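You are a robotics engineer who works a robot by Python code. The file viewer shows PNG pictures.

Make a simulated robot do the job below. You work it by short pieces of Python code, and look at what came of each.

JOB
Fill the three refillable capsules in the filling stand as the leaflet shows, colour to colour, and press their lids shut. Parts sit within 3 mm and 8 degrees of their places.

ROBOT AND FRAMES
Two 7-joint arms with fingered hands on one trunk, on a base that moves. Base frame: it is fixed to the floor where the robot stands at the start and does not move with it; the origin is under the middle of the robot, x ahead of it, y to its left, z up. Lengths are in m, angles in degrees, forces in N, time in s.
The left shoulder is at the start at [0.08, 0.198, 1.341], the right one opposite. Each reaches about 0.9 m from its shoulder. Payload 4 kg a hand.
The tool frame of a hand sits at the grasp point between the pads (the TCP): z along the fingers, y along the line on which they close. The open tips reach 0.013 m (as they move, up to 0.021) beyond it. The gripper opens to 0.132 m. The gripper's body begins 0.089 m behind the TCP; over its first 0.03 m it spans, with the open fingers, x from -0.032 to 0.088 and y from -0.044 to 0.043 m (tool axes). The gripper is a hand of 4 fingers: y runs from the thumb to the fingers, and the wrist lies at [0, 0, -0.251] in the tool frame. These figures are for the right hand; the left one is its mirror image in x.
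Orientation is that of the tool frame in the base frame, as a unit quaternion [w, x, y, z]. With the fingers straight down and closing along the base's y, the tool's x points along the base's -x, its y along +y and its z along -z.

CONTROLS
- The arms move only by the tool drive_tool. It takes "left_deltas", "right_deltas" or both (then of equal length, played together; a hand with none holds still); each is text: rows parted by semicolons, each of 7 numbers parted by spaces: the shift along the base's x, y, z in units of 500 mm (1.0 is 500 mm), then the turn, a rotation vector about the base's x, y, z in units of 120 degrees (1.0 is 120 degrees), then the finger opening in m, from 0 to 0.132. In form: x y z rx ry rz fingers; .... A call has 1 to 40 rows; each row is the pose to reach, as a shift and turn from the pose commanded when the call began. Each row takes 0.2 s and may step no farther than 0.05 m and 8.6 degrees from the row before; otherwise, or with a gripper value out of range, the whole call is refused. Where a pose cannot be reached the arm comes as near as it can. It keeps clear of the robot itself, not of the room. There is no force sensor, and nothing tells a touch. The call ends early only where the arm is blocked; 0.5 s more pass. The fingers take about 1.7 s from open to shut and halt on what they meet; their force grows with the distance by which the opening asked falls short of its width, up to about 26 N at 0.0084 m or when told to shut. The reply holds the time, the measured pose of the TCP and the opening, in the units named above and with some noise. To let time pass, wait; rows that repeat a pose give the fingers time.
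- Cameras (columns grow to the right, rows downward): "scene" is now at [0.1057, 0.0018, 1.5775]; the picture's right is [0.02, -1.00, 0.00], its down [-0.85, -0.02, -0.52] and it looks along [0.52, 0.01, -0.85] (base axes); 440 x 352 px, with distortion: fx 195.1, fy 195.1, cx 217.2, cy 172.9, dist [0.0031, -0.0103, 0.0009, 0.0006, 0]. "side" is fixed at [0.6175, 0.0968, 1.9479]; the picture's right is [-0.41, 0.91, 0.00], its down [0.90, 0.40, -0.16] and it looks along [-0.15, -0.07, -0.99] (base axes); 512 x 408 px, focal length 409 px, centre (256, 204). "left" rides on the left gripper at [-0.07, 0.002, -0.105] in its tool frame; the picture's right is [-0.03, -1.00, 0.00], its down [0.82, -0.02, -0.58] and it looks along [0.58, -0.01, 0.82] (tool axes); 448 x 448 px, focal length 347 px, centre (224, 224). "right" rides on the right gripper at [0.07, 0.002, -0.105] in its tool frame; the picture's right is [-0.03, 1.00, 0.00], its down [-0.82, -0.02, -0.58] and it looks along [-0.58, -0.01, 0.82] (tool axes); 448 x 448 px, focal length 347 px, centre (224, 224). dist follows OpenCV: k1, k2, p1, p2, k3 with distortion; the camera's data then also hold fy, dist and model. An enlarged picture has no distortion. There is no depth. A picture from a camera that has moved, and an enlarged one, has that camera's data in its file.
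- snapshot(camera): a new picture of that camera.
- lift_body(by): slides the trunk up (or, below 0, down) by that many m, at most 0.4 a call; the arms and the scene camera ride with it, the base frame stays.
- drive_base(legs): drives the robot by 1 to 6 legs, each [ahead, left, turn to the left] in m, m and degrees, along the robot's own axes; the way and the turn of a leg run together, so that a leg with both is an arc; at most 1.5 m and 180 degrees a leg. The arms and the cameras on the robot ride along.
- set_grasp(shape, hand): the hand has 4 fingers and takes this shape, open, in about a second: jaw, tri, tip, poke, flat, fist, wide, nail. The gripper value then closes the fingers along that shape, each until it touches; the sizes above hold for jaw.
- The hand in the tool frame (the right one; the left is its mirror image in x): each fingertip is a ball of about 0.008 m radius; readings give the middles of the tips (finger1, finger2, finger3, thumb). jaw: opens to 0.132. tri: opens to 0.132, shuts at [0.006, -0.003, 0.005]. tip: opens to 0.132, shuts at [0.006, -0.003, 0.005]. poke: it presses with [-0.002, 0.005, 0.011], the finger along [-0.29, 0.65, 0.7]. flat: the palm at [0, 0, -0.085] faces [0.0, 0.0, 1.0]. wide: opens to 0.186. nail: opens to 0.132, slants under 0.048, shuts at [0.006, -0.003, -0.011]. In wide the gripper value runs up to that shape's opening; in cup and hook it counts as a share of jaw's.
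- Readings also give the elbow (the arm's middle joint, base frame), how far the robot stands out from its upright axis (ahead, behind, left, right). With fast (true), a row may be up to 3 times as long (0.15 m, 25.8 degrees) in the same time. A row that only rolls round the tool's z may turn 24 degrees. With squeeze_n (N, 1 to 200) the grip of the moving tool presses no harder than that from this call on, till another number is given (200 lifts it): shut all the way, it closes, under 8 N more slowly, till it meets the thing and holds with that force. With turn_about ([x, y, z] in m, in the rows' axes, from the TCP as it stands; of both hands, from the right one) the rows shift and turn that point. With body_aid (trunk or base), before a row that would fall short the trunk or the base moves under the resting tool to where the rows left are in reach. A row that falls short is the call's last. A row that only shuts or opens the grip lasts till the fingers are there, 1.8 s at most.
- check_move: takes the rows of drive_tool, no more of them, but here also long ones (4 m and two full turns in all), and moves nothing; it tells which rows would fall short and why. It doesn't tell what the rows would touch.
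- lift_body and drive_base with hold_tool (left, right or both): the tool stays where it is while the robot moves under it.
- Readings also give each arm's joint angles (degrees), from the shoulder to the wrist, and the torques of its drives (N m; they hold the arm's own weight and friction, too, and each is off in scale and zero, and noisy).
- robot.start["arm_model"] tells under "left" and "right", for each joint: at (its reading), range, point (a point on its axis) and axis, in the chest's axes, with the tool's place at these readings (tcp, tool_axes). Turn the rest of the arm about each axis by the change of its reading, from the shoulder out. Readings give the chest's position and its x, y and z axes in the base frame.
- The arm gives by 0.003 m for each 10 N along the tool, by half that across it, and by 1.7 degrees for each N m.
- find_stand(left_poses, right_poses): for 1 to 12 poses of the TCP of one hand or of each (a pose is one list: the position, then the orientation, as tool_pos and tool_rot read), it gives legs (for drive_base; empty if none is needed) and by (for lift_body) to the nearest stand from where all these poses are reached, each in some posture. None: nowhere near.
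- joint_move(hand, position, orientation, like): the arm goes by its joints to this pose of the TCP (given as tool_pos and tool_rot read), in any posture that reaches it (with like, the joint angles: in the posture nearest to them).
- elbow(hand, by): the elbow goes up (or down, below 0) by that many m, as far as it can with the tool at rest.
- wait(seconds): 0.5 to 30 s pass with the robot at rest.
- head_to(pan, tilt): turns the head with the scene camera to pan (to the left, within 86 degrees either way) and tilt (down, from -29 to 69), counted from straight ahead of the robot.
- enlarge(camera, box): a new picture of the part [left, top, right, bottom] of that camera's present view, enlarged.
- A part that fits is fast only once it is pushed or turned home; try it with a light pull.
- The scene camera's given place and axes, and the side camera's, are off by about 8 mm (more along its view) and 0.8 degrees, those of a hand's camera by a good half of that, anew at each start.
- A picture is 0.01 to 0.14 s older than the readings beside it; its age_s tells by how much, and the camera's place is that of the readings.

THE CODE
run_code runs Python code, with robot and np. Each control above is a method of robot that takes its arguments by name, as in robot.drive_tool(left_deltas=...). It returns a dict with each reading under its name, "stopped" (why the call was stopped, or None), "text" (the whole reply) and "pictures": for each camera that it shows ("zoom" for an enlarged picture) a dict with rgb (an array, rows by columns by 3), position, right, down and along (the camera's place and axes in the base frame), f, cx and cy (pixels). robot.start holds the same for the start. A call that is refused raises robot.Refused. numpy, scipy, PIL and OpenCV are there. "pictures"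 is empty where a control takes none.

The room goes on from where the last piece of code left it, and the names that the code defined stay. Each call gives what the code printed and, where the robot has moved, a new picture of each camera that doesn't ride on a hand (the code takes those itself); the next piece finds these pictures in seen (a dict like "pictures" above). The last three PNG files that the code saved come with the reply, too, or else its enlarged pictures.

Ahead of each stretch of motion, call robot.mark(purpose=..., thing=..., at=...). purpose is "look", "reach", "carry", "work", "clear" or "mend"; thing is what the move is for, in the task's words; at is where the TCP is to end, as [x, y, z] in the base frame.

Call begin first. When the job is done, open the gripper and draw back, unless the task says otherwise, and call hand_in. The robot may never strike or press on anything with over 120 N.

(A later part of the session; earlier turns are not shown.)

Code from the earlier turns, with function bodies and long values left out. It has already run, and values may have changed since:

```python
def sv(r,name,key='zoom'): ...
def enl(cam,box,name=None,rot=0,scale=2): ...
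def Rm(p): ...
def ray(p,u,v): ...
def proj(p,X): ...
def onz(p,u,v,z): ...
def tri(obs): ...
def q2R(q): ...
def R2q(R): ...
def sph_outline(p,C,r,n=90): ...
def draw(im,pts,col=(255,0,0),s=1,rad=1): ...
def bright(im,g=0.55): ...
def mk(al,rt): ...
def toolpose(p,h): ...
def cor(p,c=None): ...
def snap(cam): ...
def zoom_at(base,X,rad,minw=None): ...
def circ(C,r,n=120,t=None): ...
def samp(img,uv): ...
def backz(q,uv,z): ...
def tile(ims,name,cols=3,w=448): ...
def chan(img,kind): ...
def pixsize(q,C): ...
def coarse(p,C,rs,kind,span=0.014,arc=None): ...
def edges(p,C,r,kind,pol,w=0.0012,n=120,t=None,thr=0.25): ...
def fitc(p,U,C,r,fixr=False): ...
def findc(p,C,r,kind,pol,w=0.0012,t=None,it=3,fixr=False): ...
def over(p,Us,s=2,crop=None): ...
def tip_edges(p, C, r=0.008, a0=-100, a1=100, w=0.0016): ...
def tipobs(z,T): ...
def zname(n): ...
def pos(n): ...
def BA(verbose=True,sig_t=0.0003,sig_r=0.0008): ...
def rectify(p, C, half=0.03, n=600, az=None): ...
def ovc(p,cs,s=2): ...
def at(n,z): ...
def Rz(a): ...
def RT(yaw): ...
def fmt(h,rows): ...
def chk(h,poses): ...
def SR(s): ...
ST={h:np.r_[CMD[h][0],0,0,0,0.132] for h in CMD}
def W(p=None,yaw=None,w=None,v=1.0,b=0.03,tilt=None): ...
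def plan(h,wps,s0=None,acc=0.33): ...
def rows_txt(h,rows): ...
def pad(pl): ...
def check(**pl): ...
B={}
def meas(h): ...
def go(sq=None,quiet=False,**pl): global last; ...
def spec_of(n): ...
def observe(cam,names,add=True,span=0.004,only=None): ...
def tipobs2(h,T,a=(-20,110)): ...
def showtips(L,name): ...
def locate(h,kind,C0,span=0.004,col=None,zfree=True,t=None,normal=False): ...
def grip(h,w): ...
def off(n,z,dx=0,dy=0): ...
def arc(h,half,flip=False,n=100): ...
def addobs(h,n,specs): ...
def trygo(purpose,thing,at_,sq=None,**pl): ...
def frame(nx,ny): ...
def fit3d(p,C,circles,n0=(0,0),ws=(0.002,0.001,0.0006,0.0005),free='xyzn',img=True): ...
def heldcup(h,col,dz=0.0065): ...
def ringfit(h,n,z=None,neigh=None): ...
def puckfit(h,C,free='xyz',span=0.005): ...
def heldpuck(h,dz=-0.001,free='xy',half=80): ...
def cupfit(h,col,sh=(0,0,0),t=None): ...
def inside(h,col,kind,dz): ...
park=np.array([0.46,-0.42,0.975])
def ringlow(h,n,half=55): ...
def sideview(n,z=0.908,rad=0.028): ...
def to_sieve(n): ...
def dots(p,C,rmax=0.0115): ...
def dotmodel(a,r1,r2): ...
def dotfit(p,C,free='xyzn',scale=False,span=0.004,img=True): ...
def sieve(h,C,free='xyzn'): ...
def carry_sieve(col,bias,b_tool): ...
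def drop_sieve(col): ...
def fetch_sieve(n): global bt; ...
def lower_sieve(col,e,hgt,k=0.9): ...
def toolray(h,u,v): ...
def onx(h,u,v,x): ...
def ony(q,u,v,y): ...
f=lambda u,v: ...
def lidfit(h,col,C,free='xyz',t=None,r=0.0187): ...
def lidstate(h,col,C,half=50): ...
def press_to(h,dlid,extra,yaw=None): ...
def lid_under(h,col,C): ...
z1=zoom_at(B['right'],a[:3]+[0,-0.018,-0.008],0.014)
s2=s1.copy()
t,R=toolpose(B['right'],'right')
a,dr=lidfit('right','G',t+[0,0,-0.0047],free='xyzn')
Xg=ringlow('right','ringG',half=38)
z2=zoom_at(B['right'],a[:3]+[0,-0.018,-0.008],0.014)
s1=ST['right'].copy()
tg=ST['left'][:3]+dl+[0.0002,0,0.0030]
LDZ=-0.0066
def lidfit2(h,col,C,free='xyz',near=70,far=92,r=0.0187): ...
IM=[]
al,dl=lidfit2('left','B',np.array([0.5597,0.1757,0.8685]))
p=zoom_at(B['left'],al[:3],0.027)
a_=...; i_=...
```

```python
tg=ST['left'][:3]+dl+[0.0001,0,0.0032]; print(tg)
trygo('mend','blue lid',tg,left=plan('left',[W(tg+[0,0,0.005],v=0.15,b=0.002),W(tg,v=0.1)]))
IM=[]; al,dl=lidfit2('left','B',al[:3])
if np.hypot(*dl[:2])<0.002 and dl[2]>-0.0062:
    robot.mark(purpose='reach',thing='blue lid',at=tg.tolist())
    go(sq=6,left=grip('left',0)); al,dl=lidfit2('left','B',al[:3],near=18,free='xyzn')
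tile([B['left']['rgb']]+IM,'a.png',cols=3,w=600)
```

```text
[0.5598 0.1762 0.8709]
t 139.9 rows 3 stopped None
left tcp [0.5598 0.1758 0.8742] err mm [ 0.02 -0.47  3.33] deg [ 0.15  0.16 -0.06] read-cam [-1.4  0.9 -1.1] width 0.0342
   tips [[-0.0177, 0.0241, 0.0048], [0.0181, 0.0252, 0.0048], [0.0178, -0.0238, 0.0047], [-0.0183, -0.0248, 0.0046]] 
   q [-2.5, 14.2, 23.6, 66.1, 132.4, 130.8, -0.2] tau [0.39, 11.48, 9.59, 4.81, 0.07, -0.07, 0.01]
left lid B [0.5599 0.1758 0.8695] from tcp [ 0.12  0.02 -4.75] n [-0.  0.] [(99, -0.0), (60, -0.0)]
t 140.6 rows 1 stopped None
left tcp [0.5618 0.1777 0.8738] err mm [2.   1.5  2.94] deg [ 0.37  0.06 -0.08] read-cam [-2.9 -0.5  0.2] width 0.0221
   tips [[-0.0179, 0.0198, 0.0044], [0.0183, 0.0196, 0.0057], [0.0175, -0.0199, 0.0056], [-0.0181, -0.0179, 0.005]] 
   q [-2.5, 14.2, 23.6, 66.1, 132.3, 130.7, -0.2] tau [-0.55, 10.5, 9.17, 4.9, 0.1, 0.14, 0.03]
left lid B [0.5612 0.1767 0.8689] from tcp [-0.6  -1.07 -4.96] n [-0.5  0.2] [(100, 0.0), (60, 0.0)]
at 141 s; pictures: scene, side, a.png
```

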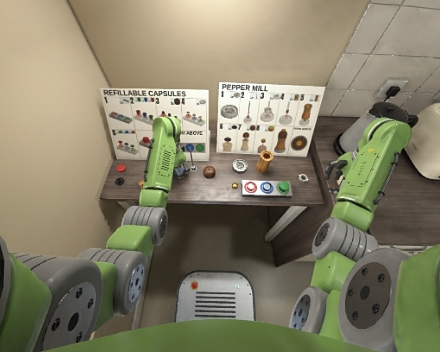

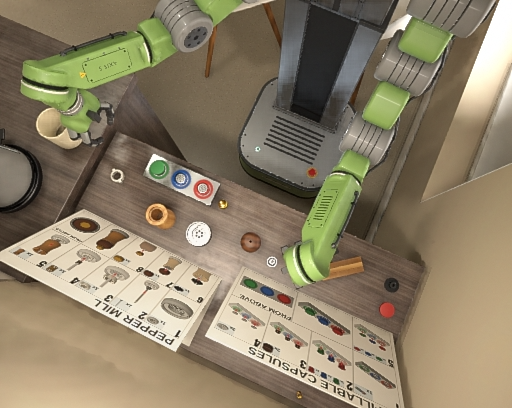

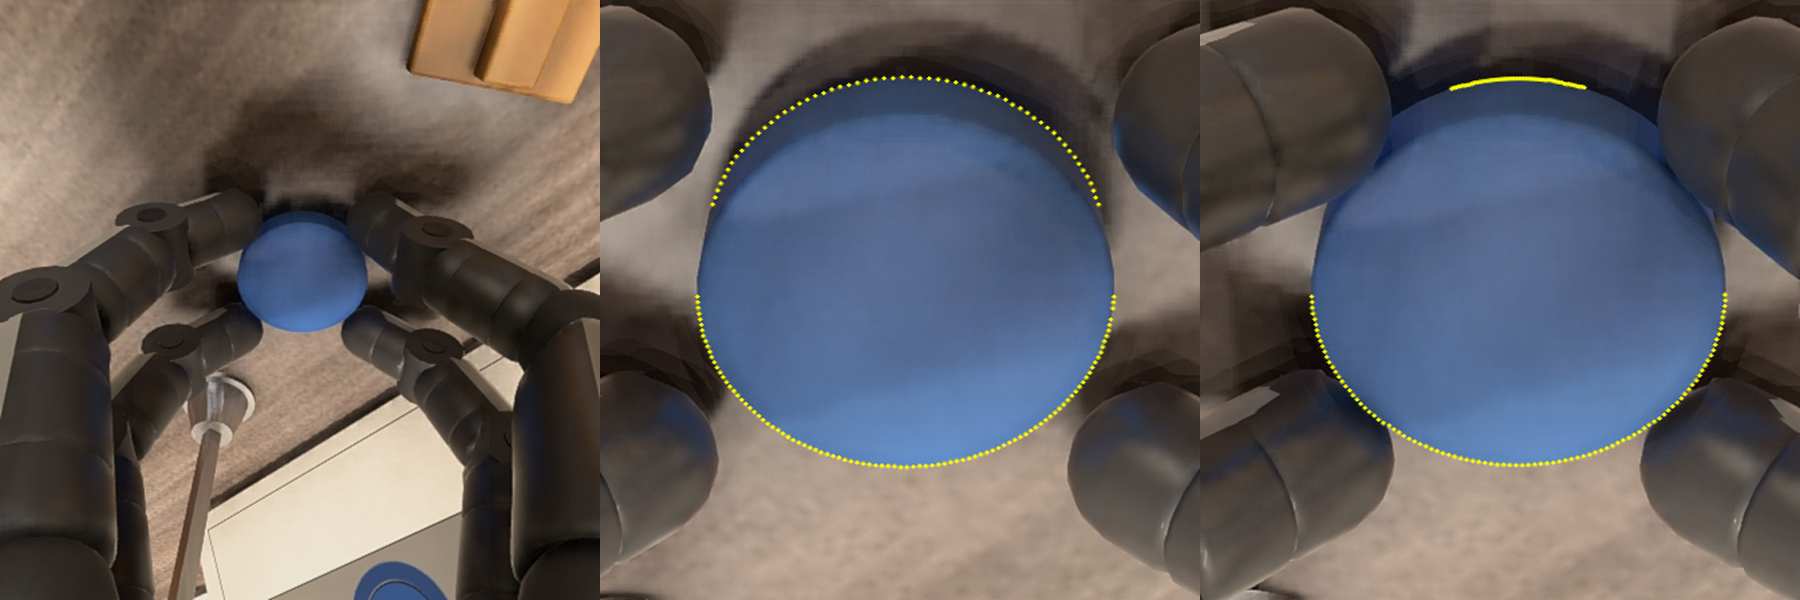

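```python
tg=ST['left'][:3]+[0,0,0.016]
trygo('carry','blue lid',off('ringB',0.913),left=plan('left',[W(ST['left'][:3]+[0,0,0.004],v=0.04,b=0),W(tg,v=0.15)]))
IM=[]; t,R=toolpose(B['left'],'left'); al,dl=lidfit2('left','B',t+dl,near=15,free='xyzn')
tile([B['left']['rgb']]+IM,'a.png',cols=2,w=600)
```

```text
t 142.0 rows 5 stopped None
left tcp [0.5587 0.1783 0.8868] err mm [-1.02  2.07 -0.09] deg [ 0.37  0.22 -0.12] read-cam [-0.6  0.4  1.1] width 0.0168
   tips [[-0.0181, 0.0164, 0.0043], [0.0178, 0.014, 0.0025], [0.0179, -0.0153, 0.0036], [-0.0193, -0.0114, 0.0034]] 
   q [-2.4, 13.3, 25.9, 66.7, 130.0, 134.2, -2.6] tau [-0.02, 13.16, 11.36, 6.09, -0.03, 0.07, -0.04]
left lid B [0.5586 0.1774 0.8822] from tcp [-0.13 -0.93 -4.6 ] n [-0.4  1.1] [(64, -0.0), (60, 0.0)]
at 142 s; pictures: scene, side, a.png
```

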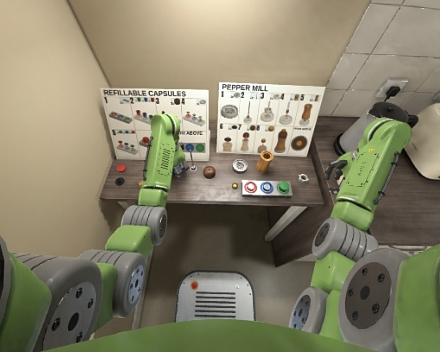

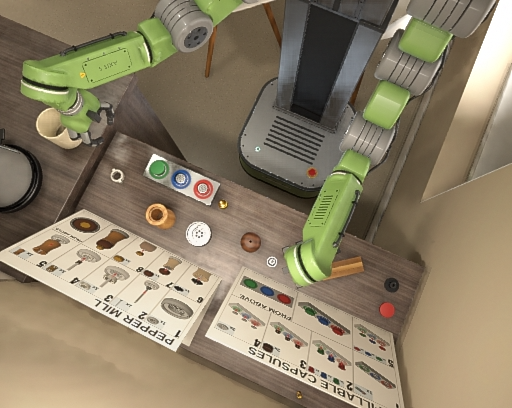

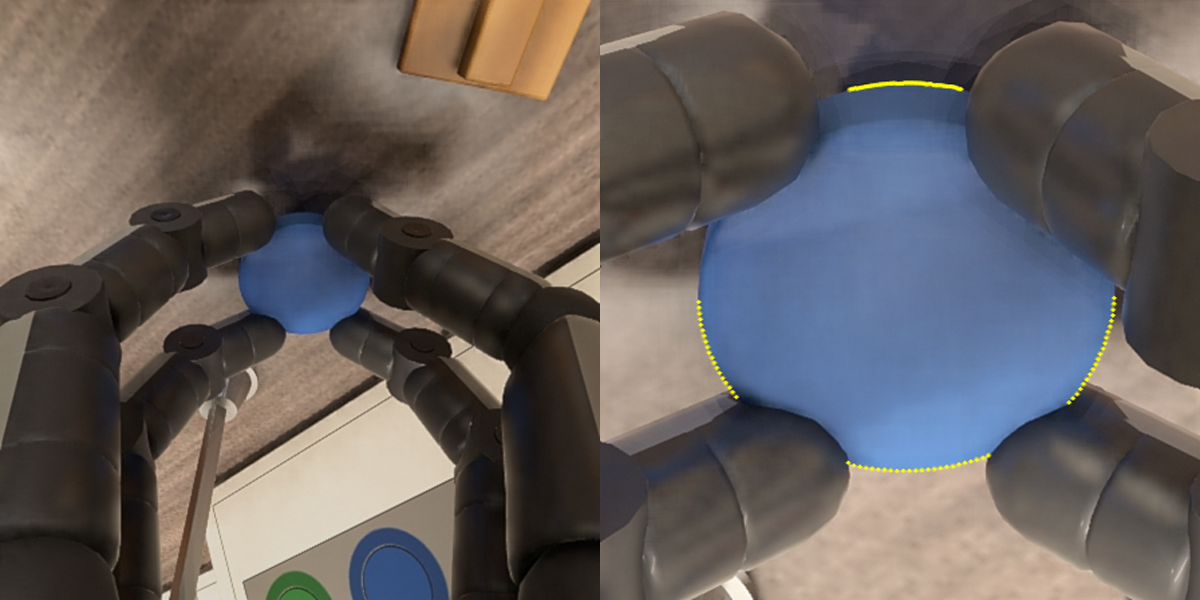

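```python
t,R=toolpose(B['left'],'left'); lt=R.T@dl; o=RT(90)@lt
tg=off('ringB',0.9175,0.0019-o[0],-0.0015-o[1])
p=plan('left',[W(np.r_[ST['left'][:2],0.935],b=0.02,v=0.6),W([0.485,0.165,0.945],yaw=128,b=0.04),W(np.r_[tg[:2],0.942],yaw=90,b=0.02),W(tg,v=0.2)])
trygo('carry','blue lid',off('ringB',0.913),left=p)
IM=[]; t,R=toolpose(B['left'],'left'); al,dl=lidfit2('left','B',t+R@lt,near=15,free='xyzn'); Xg=ringfit('left','ringB')
print('ring-lid',(Xg-al[:3])*1000)
tile([B['left']['rgb'],sideview('ringB')]+IM,'a.png',cols=2,w=600)
```

```text
t 146.3 rows 17 stopped None
left tcp [ 0.4813 -0.1961  0.9183] err mm [-0.27  1.72  0.83] deg [ 0.31 -0.04  0.22] read-cam [-0.9 -0.3 -0.5] width 0.0156
   tips [[-0.0181, 0.0164, 0.0043], [0.0181, 0.0137, 0.0045], [0.0179, -0.0153, 0.0036], [-0.0193, -0.0114, 0.0034]] 
   q [-44.6, 36.2, 14.6, 50.4, 135.3, 126.1, 0.2] tau [0.54, 16.54, 11.94, 6.26, -0.01, 0.11, -0.04]
left lid B [ 0.4804 -0.1966  0.9138] from tcp [-0.86 -0.5  -4.54] n [0.1 1.5] [(65, -0.0), (57, -0.01)]
left ringB [ 0.4805 -0.1968  0.8874] vs map [1.54 0.16 0.83] [(75, 0.0), (40, -0.0)]
ring-lid [  0.0204  -0.1568 -26.4211]
at 146 s; pictures: scene, side, a.png
```

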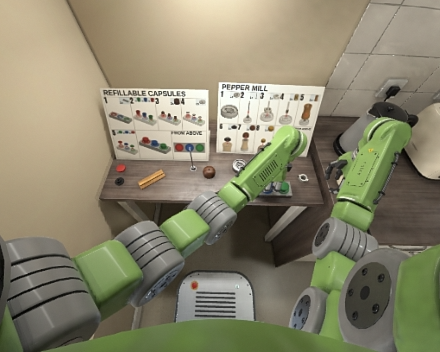

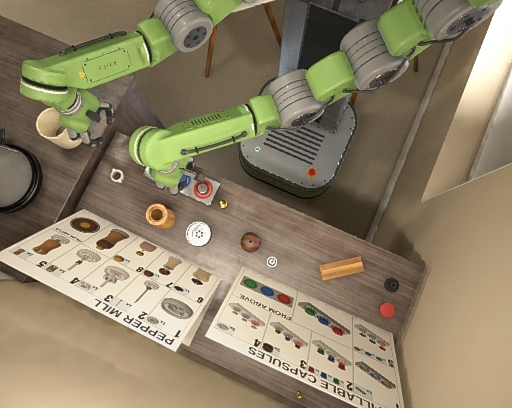

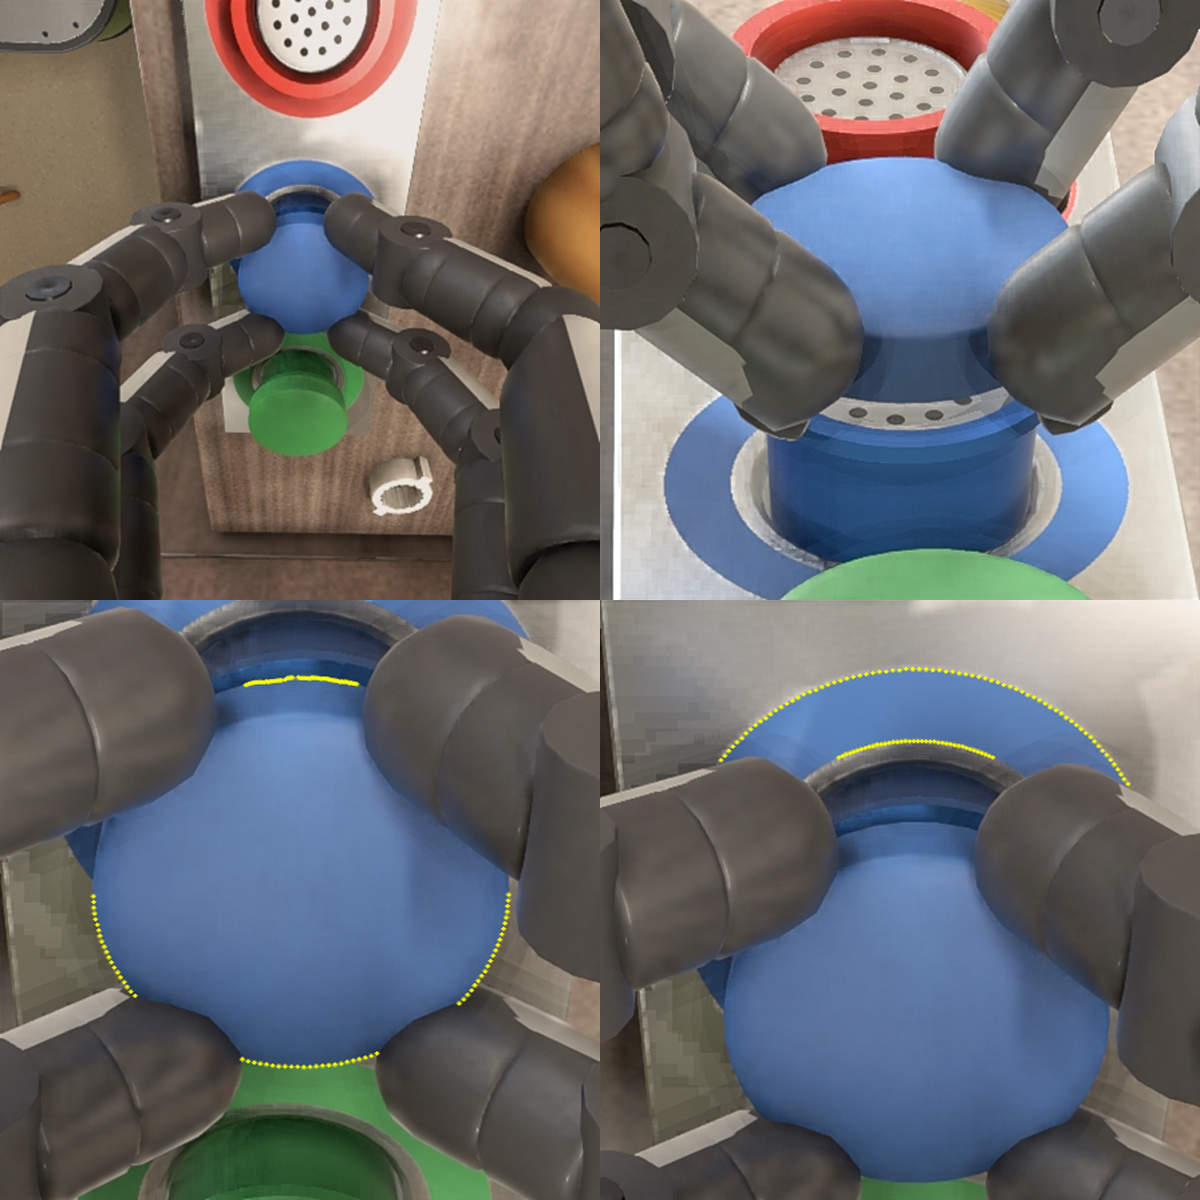

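```python
tg=ST['left'][:3]+[0.0003,0.0001,-0.0065]
trygo('carry','blue lid',tg,left=plan('left',[W(tg,v=0.06)]))
IM=[]; t,R=toolpose(B['left'],'left'); al,dl=lidfit2('left','B',t+R@lt,near=15,free='xyzn'); Xg=ringlow('left','ringB',half=40)
print('lid-ring',(al[:3]-Xg)*1000); ims=[sideview('ringB')]
if (al[2]-Xg[2])<0.0232 and np.hypot(*(al[:2]-Xg[:2]))<0.0015:
    robot.mark(purpose='clear',thing='blue lid',at=tg.tolist())
    s1=ST['left'].copy(); s1[6]=0.034; go(left=s1[None])
    al,dl=lidfit2('left','B',al[:3],near=50,free='xyzn'); Xg=ringfit('left','ringB'); print('lid-ring',(al[:3]-Xg)*1000); ims+=[sideview('ringB')]
tile(ims+IM,'a.png',cols=3,w=600)
```

```text
t 147.2 rows 3 stopped None
left tcp [ 0.4814 -0.1978  0.9141] err mm [-0.49 -0.05  3.13] deg [ 0.05 -0.01  0.17] read-cam [-0.8  1.3 -0.3] width 0.0161
   tips [[-0.0181, 0.0164, 0.0043], [0.018, 0.0135, 0.0033], [0.0179, -0.0153, 0.0036], [-0.0193, -0.0114, 0.0034]] 
   q [-44.5, 36.4, 13.9, 50.1, 136.3, 124.8, 0.9] tau [0.71, 14.12, 9.42, 5.14, -0.12, -0.22, 0.06]
left lid B [ 0.4807 -0.1982  0.91  ] from tcp [-0.67 -0.39 -4.18] n [0.9 1.6] [(65, 0.0), (60, -0.0)]
left ringB [ 0.4807 -0.1986  0.8872] vs map [ 1.81 -1.68  0.7 ] [(100, 0.0)]
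lid-ring [-0.016   0.4566 22.7124]
t 148.7 rows 1 stopped None
left tcp [ 0.481  -0.1963  0.9109] err mm [-0.91  1.44 -0.08] deg [ 0.32 -0.03  0.2 ] read-cam [-1.2  0.1 -0.2] width 0.0339
   tips [[-0.0185, 0.0255, 0.0058], [0.0179, 0.0252, 0.0054], [0.0172, -0.0256, 0.0047], [-0.0182, -0.0251, 0.0052]] 
   q [-44.6, 36.3, 13.7, 50.2, 136.3, 124.5, 1.1] tau [0.08, 16.82, 11.53, 6.21, 0.01, 0.04, -0.01]
left lid B [ 0.4807 -0.1974  0.9087] from tcp [-0.25 -1.08 -2.18] n [-0.9  0.4] [(99, -0.0), (59, 0.0)]
left ringB [ 0.4799 -0.1979  0.8867] vs map [ 1.03 -0.93  0.2 ] [(72, -0.0), (40, 0.0)]
lid-ring [ 0.7656  0.4925 22.    ]
at 149 s; pictures: scene, side, a.png
```

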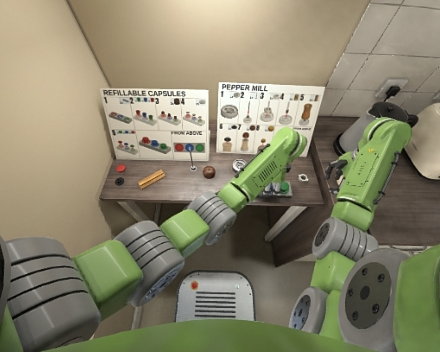

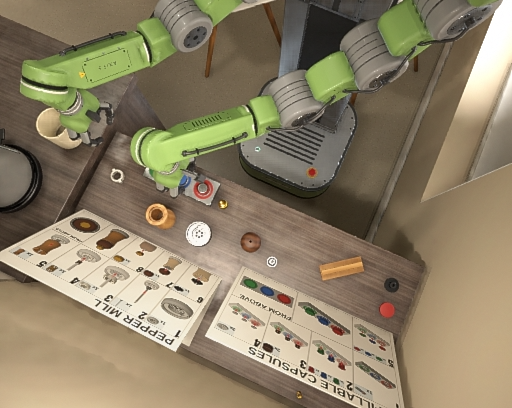

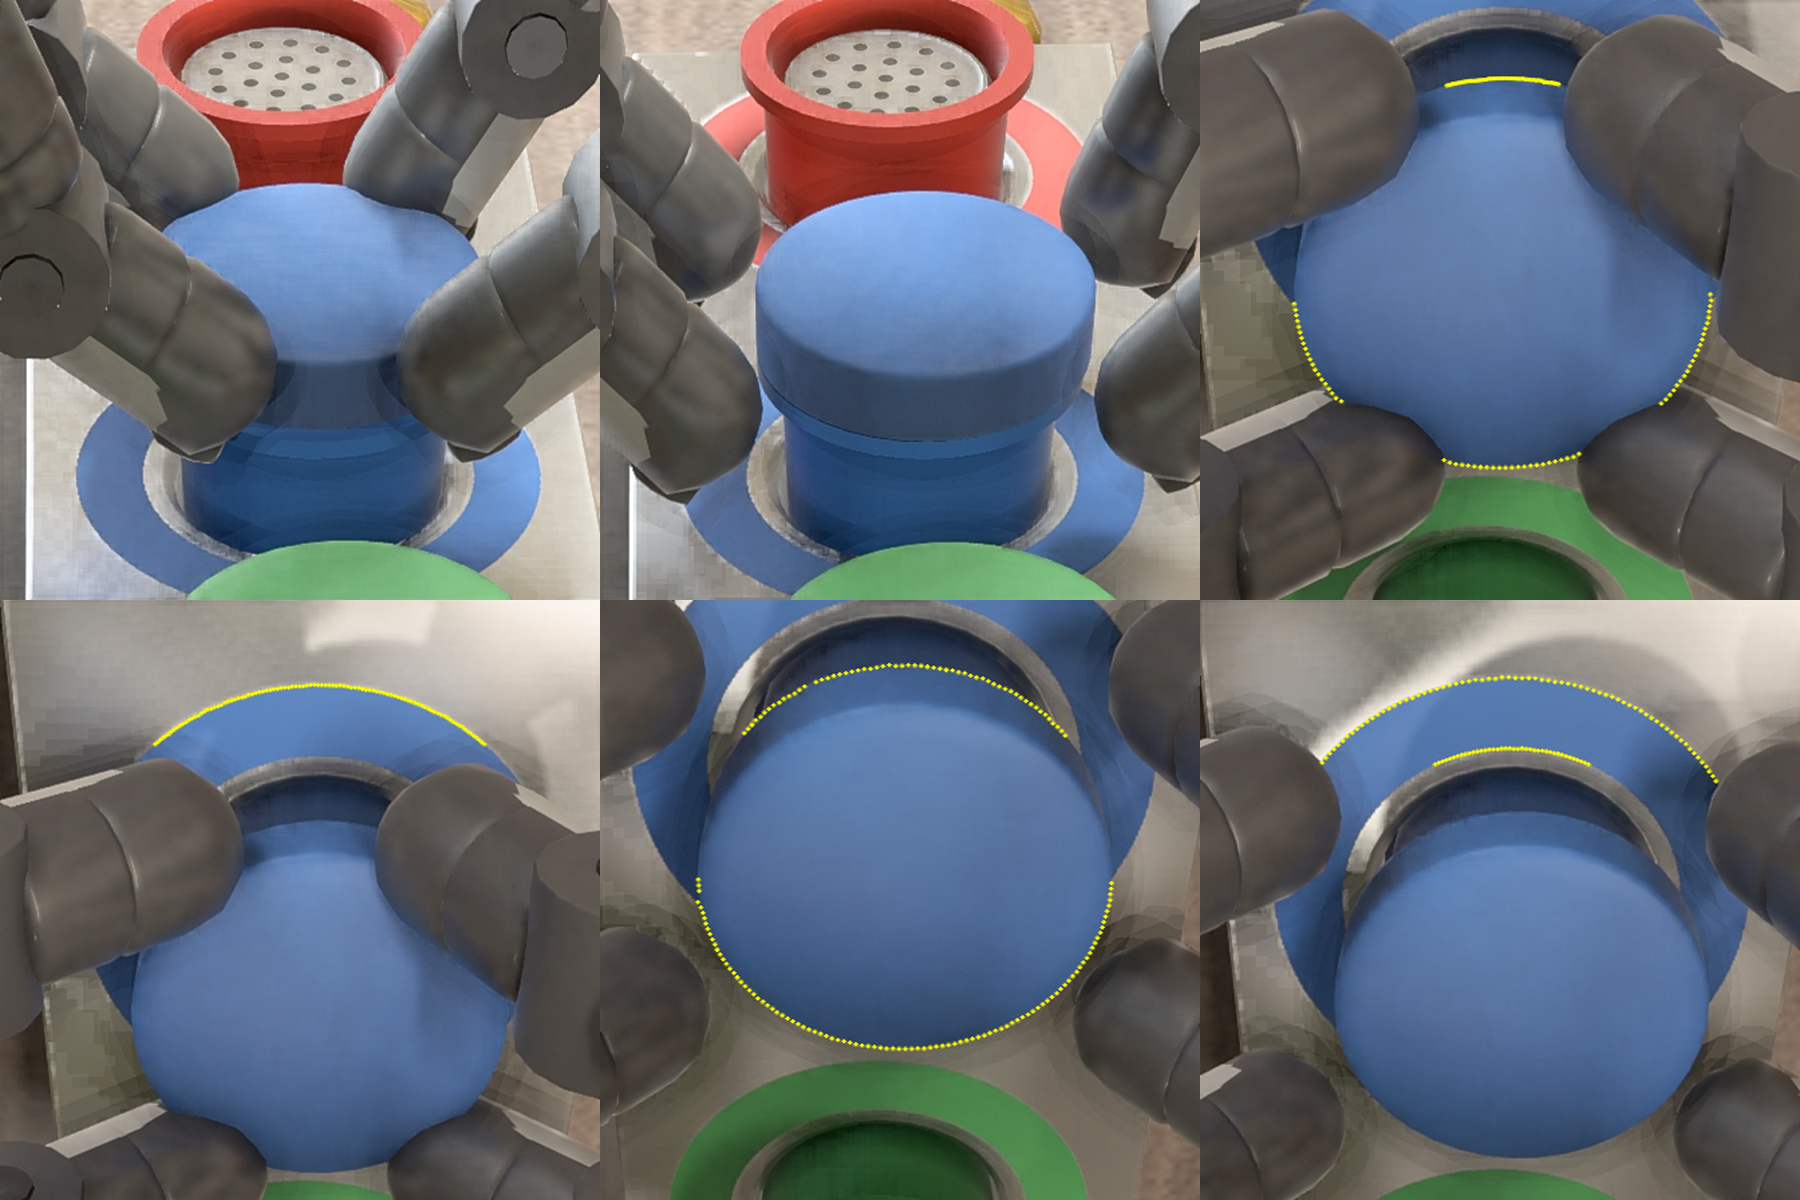

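```python
def press_to(h,dlid,extra):
    s=ST[h]; c=s[:3]+dlid; R=RT(s[3]); sx=0.018 if h=='right' else -0.018
    xy=(c-R@np.array([sx,0,0]))[:2]; zt_=c[2]+0.0005+0.0135
    return xy,zt_,plan(h,[W(np.r_[s[:2],zt_+0.005],b=0.004,v=0.4),W(np.r_[xy,zt_+0.007],w=0.0,b=0.002,v=0.5),W(np.r_[xy,zt_+0.002],v=0.08,b=0),W(np.r_[xy,zt_-extra],v=0.09)])
tau0=np.array(last['left_joint torques'])
xy,zt_,p=press_to('left',dl,0.016)
trygo('work','blue lid',np.r_[xy,zt_-0.003],sq=200,left=p)
print('dtau',tau0-np.array(last['left_joint torques']),'force',(tau0[1]-last['left_joint torques'][1])/np.hypot(0.479-0.08,0.197+0.198))
tile([B['left']['rgb'],sideview('ringB')],'a.png',cols=2,w=700)
```

```text
t 151.3 rows 11 stopped None
left tcp [ 0.4839 -0.219   0.9231] err mm [ 2.26 -2.13 16.3 ] deg [ 0.51 -0.78  0.25] read-cam [-1.5  2.  -0.4] width 0.0
   tips [[-0.0182, 0.0053, 0.0022], [0.0183, 0.0039, 0.0043], [0.0182, -0.0037, 0.0044], [-0.0191, -0.0038, 0.0042]] 
   q [-46.2, 43.0, 10.1, 44.8, 137.8, 120.9, 4.9] tau [-0.55, 5.48, 2.08, -1.18, 0.8, -0.27, -0.05]
dtau [ 0.63 11.34  9.45  7.39 -0.79  0.31  0.04] force 20.197705661549712
at 151 s; pictures: scene, side, a.png
```

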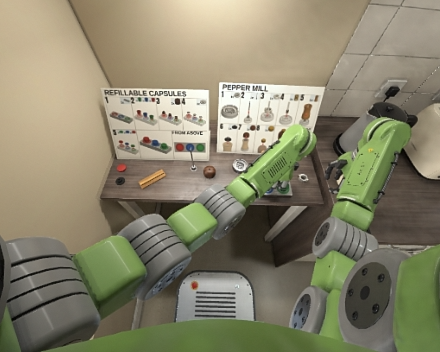

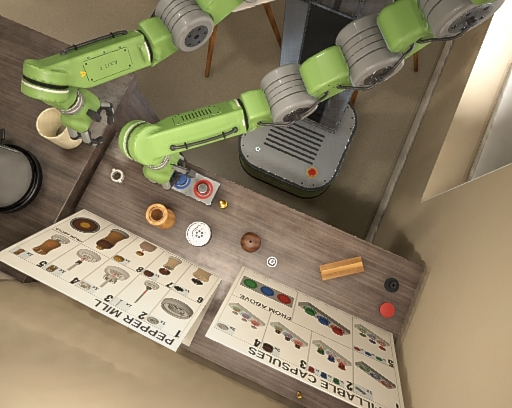

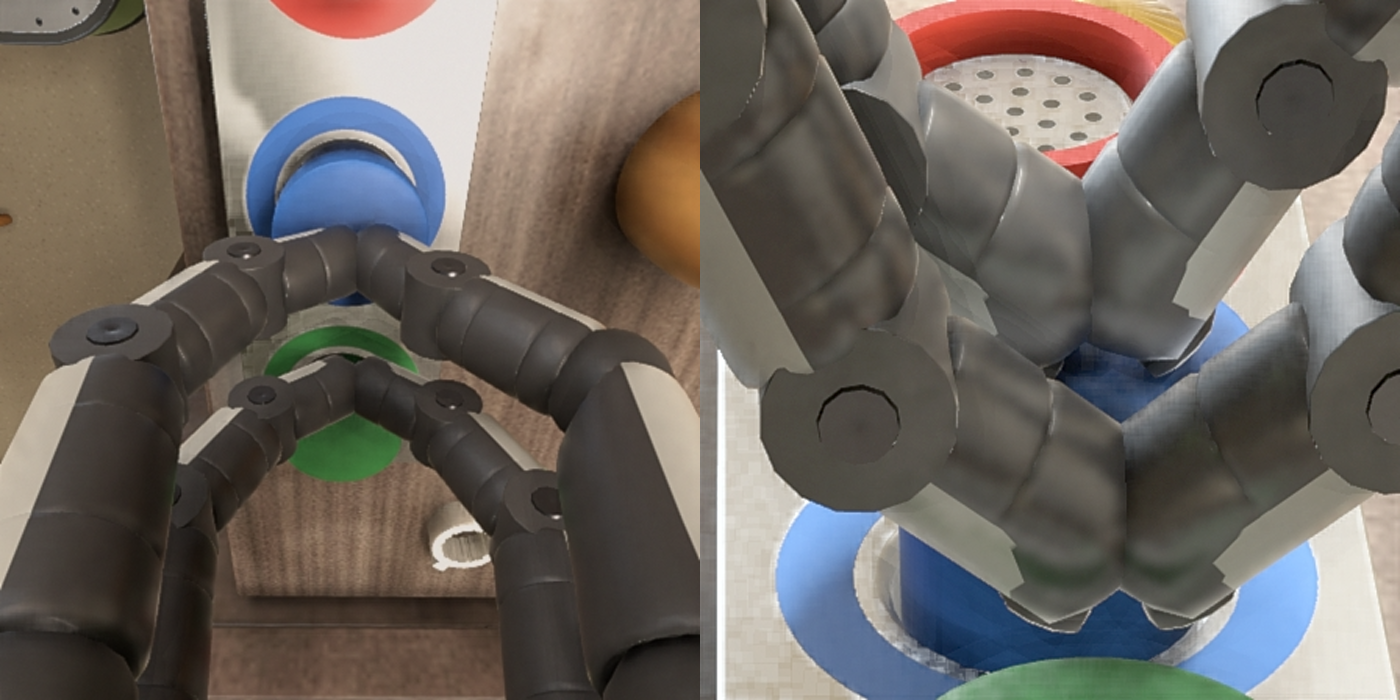

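```python
tg=ST['left'][:3]+[-0.001,0.001,-0.0055]
trygo('work','blue lid',np.r_[xy,zt_-0.003],left=plan('left',[W(tg,v=0.08)]))
print('force',(tau0[1]-last['left_joint torques'][1])/np.hypot(0.479-0.08,0.197+0.198),tau0-np.array(last['left_joint torques']))
tl=off('lidR',0.902,0.0005,-0.001)
p=plan('left',[W(np.r_[ST['left'][:2],0.95],b=0.012,v=0.5),W([0.478,0.20,0.955],yaw=150,w=0.02,b=0.08),W(np.r_[tl[:2],0.94]+[0,-0.004,0],yaw=180,w=0.032,b=0.025,v=0.8),W(tl,v=0.3)])
trygo('reach','red lid',off('lidR',0.874),left=p)
IM=[]; al,dl=lidfit2('left','R',pos('lidR')+[0.001,0.0005,-0.0003])
B['side']=snap('side'); B['scene']=snap('scene')
tile([B['left']['rgb'],sideview('ringB',0.9)]+IM+[bright(zoom_at(B['scene'],[0.57,0.46,0.95],0.1)['rgb'],0.8)],'a.png',cols=2,w=700)
```

```text
t 152.0 rows 2 stopped None
left tcp [ 0.483  -0.2178  0.9222] err mm [ 2.35 -1.98 20.89] deg [ 0.53 -1.04  0.35] read-cam [-0.8  0.8  0.3] width 0.0
   tips [[-0.0182, 0.0053, 0.0022], [0.0183, 0.0039, 0.0043], [0.0182, -0.0037, 0.0044], [-0.0186, -0.0039, 0.0024]] 
   q [-46.2, 42.9, 10.1, 44.9, 137.8, 120.6, 5.1] tau [-1.3, 0.7, -1.89, -3.7, 1.06, -0.13, 0.04]
force 28.7113770074234 [ 1.38 16.12 13.42  9.91 -1.05  0.17 -0.05]
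t 157.9 rows 24 stopped None
left tcp [0.5693 0.4313 0.9038] err mm [0.09 0.38 1.81] deg [0.18 0.07 0.06] read-cam [-1.   1.4 -1.3] width 0.0311
   tips [[-0.0183, 0.0245, 0.0048], [0.0181, 0.0236, 0.004], [0.0187, -0.0239, 0.005], [-0.0189, -0.0233, 0.0047]] 
   q [25.8, 32.0, 12.7, 57.7, 134.2, 128.1, 18.5] tau [-0.15, 15.02, 11.72, 6.51, -0.02, 0.09, 0.03]
left lid R [0.5701 0.4328 0.8705] from tcp [  0.81   1.45 -33.35] n [-0. -0.] [(100, 0.0), (60, -0.0)]
at 158 s; pictures: scene, side, a.png
```

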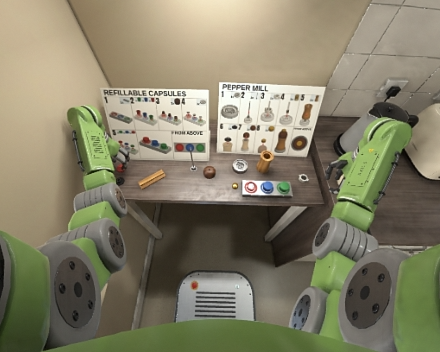

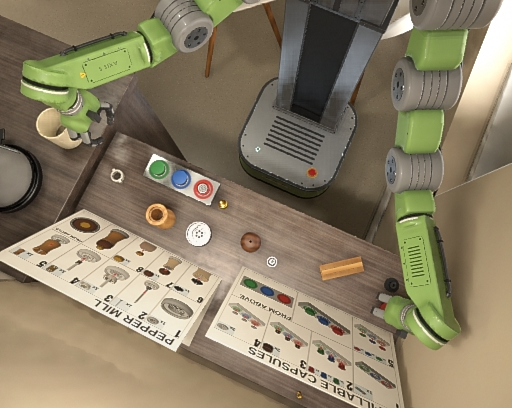

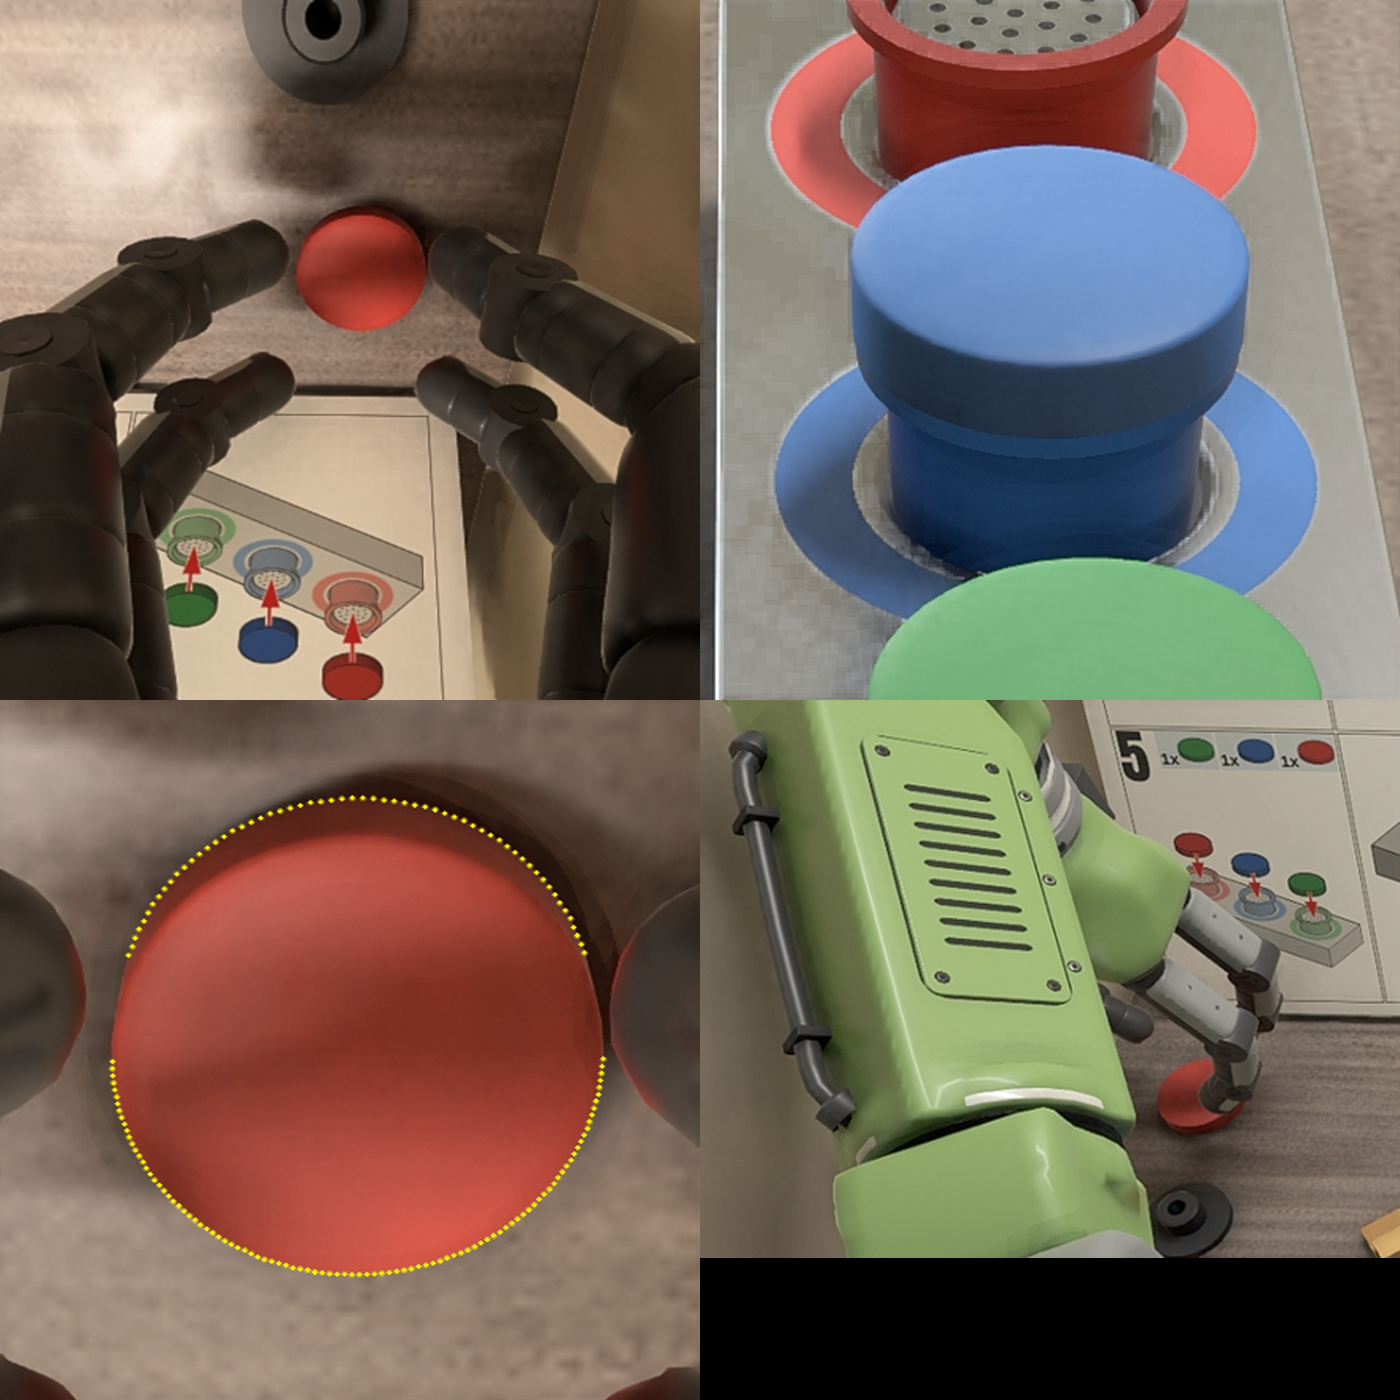

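```python
tg=ST['left'][:3]+dl+[0.0001,0,0.0036]; print(tg)
trygo('reach','red lid',tg,left=plan('left',[W(tg+[0,0,0.005],v=0.3,b=0.002),W(tg,v=0.1)]))
IM=[]; al,dl=lidfit2('left','R',al[:3])
if np.hypot(*dl[:2])<0.002 and dl[2]>-0.0058:
    go(sq=5,left=grip('left',0)); al,dl=lidfit2('left','R',al[:3],near=15,free='xyzn')
tile([B['left']['rgb']]+IM,'a.png',cols=3,w=600)
```

```text
[0.5701 0.4324 0.8723]
t 158.8 rows 4 stopped None
left tcp [0.5702 0.4337 0.8734] err mm [0.13 1.32 1.19] deg [ 0.11  0.05 -0.02] read-cam [-1.  -0.4  2.4] width 0.0311
   tips [[-0.0183, 0.0245, 0.0048], [0.0181, 0.0236, 0.004], [0.0187, -0.0239, 0.005], [-0.0189, -0.0233, 0.0047]] 
   q [25.8, 33.8, 8.7, 55.2, 138.7, 120.5, 22.9] tau [0.52, 14.19, 10.53, 5.49, -0.15, 0.01, 0.05]
left lid R [0.5696 0.4338 0.8682] from tcp [-0.61  0.03 -5.2 ] n [-0.  0.] [(100, -0.0), (60, -0.0)]
t 159.9 rows 1 stopped None
left tcp [0.5703 0.4324 0.8754] err mm [0.21 0.02 3.18] deg [0.08 0.06 0.11] read-cam [-2.3  2.7 -2.2] width 0.0162
   tips [[-0.0179, 0.0158, 0.0052], [0.0173, 0.0143, 0.0038], [0.018, -0.0157, 0.0049], [-0.0188, -0.0127, 0.0048]] 
   q [25.9, 33.6, 8.7, 55.3, 138.8, 120.5, 23.0] tau [-0.58, 15.28, 10.16, 5.23, 0.23, 0.06, 0.03]
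left lid R [0.5708 0.432  0.8704] from tcp [ 0.5  -0.41 -4.98] n [-0.6 -0. ] [(67, -0.0), (60, -0.0)]
at 160 s; pictures: scene, side, a.png
```

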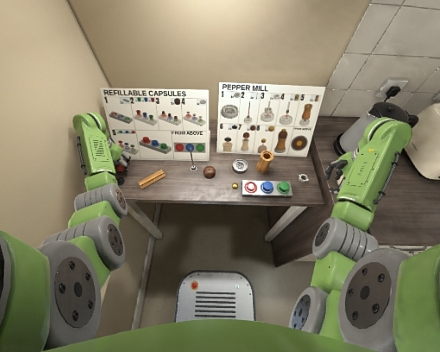

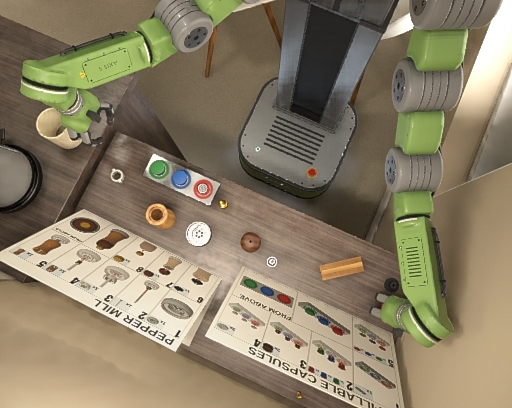

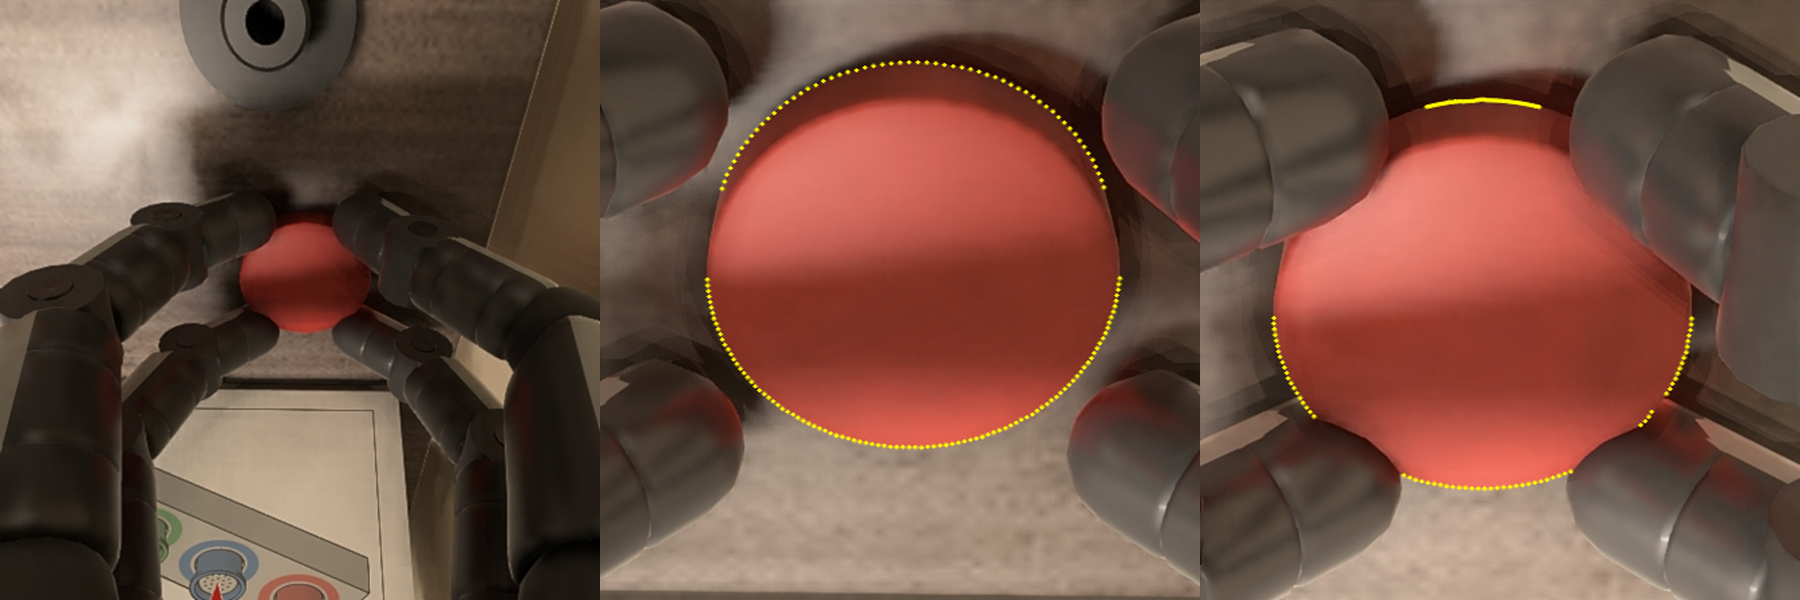

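```python
t,R=toolpose(B['left'],'left'); lt=R.T@dl; o=RT(160)@lt
tg=off('ringR',0.9178,0.0017-o[0],-0.0013-o[1])
p=plan('left',[W(ST['left'][:3]+[0,0,0.006],v=0.1,b=0),W(np.r_[ST['left'][:2],0.935]+[-0.003,-0.004,0],b=0.025,v=0.6),W([0.48,0.20,0.945],yaw=174,b=0.08),W(np.r_[tg[:2],0.942],yaw=160,b=0.02),W(tg,v=0.2)])
trygo('carry','red lid',off('ringR',0.913),left=p)
IM=[]; t,R=toolpose(B['left'],'left'); al,dl=lidfit2('left','R',t+R@lt,near=15,free='xyzn'); Xg=ringfit('left','ringR')
print('ring-lid',(Xg-al[:3])*1000)
tile([B['left']['rgb'],sideview('ringR')]+IM,'a.png',cols=2,w=600)
```

```text
t 165.3 rows 22 stopped None
left tcp [ 0.4807 -0.1323  0.9193] err mm [ 0.34 -0.41  1.54] deg [0.2  0.07 0.12] read-cam [-1.2  1.5 -0.2] width 0.0157
   tips [[-0.0185, 0.0157, 0.0034], [0.0186, 0.0132, 0.0045], [0.0181, -0.0158, 0.0038], [-0.0191, -0.012, 0.0043]] 
   q [-39.4, 29.4, 8.8, 71.0, 125.5, 140.5, 55.1] tau [0.29, 14.28, 10.98, 6.06, 0.03, 0.13, 0.01]
left lid R [ 0.4814 -0.1328  0.9143] from tcp [ 0.7  -0.52 -5.08] n [-1.   0.3] [(65, -0.0), (60, 0.0)]
left ringR [ 0.4805 -0.133   0.8872] vs map [ 1.55 -1.82  0.66] [(80, 0.0), (40, -0.0)]
ring-lid [ -0.8585  -0.149  -27.0552]
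at 165 s; pictures: scene, side, a.png
```

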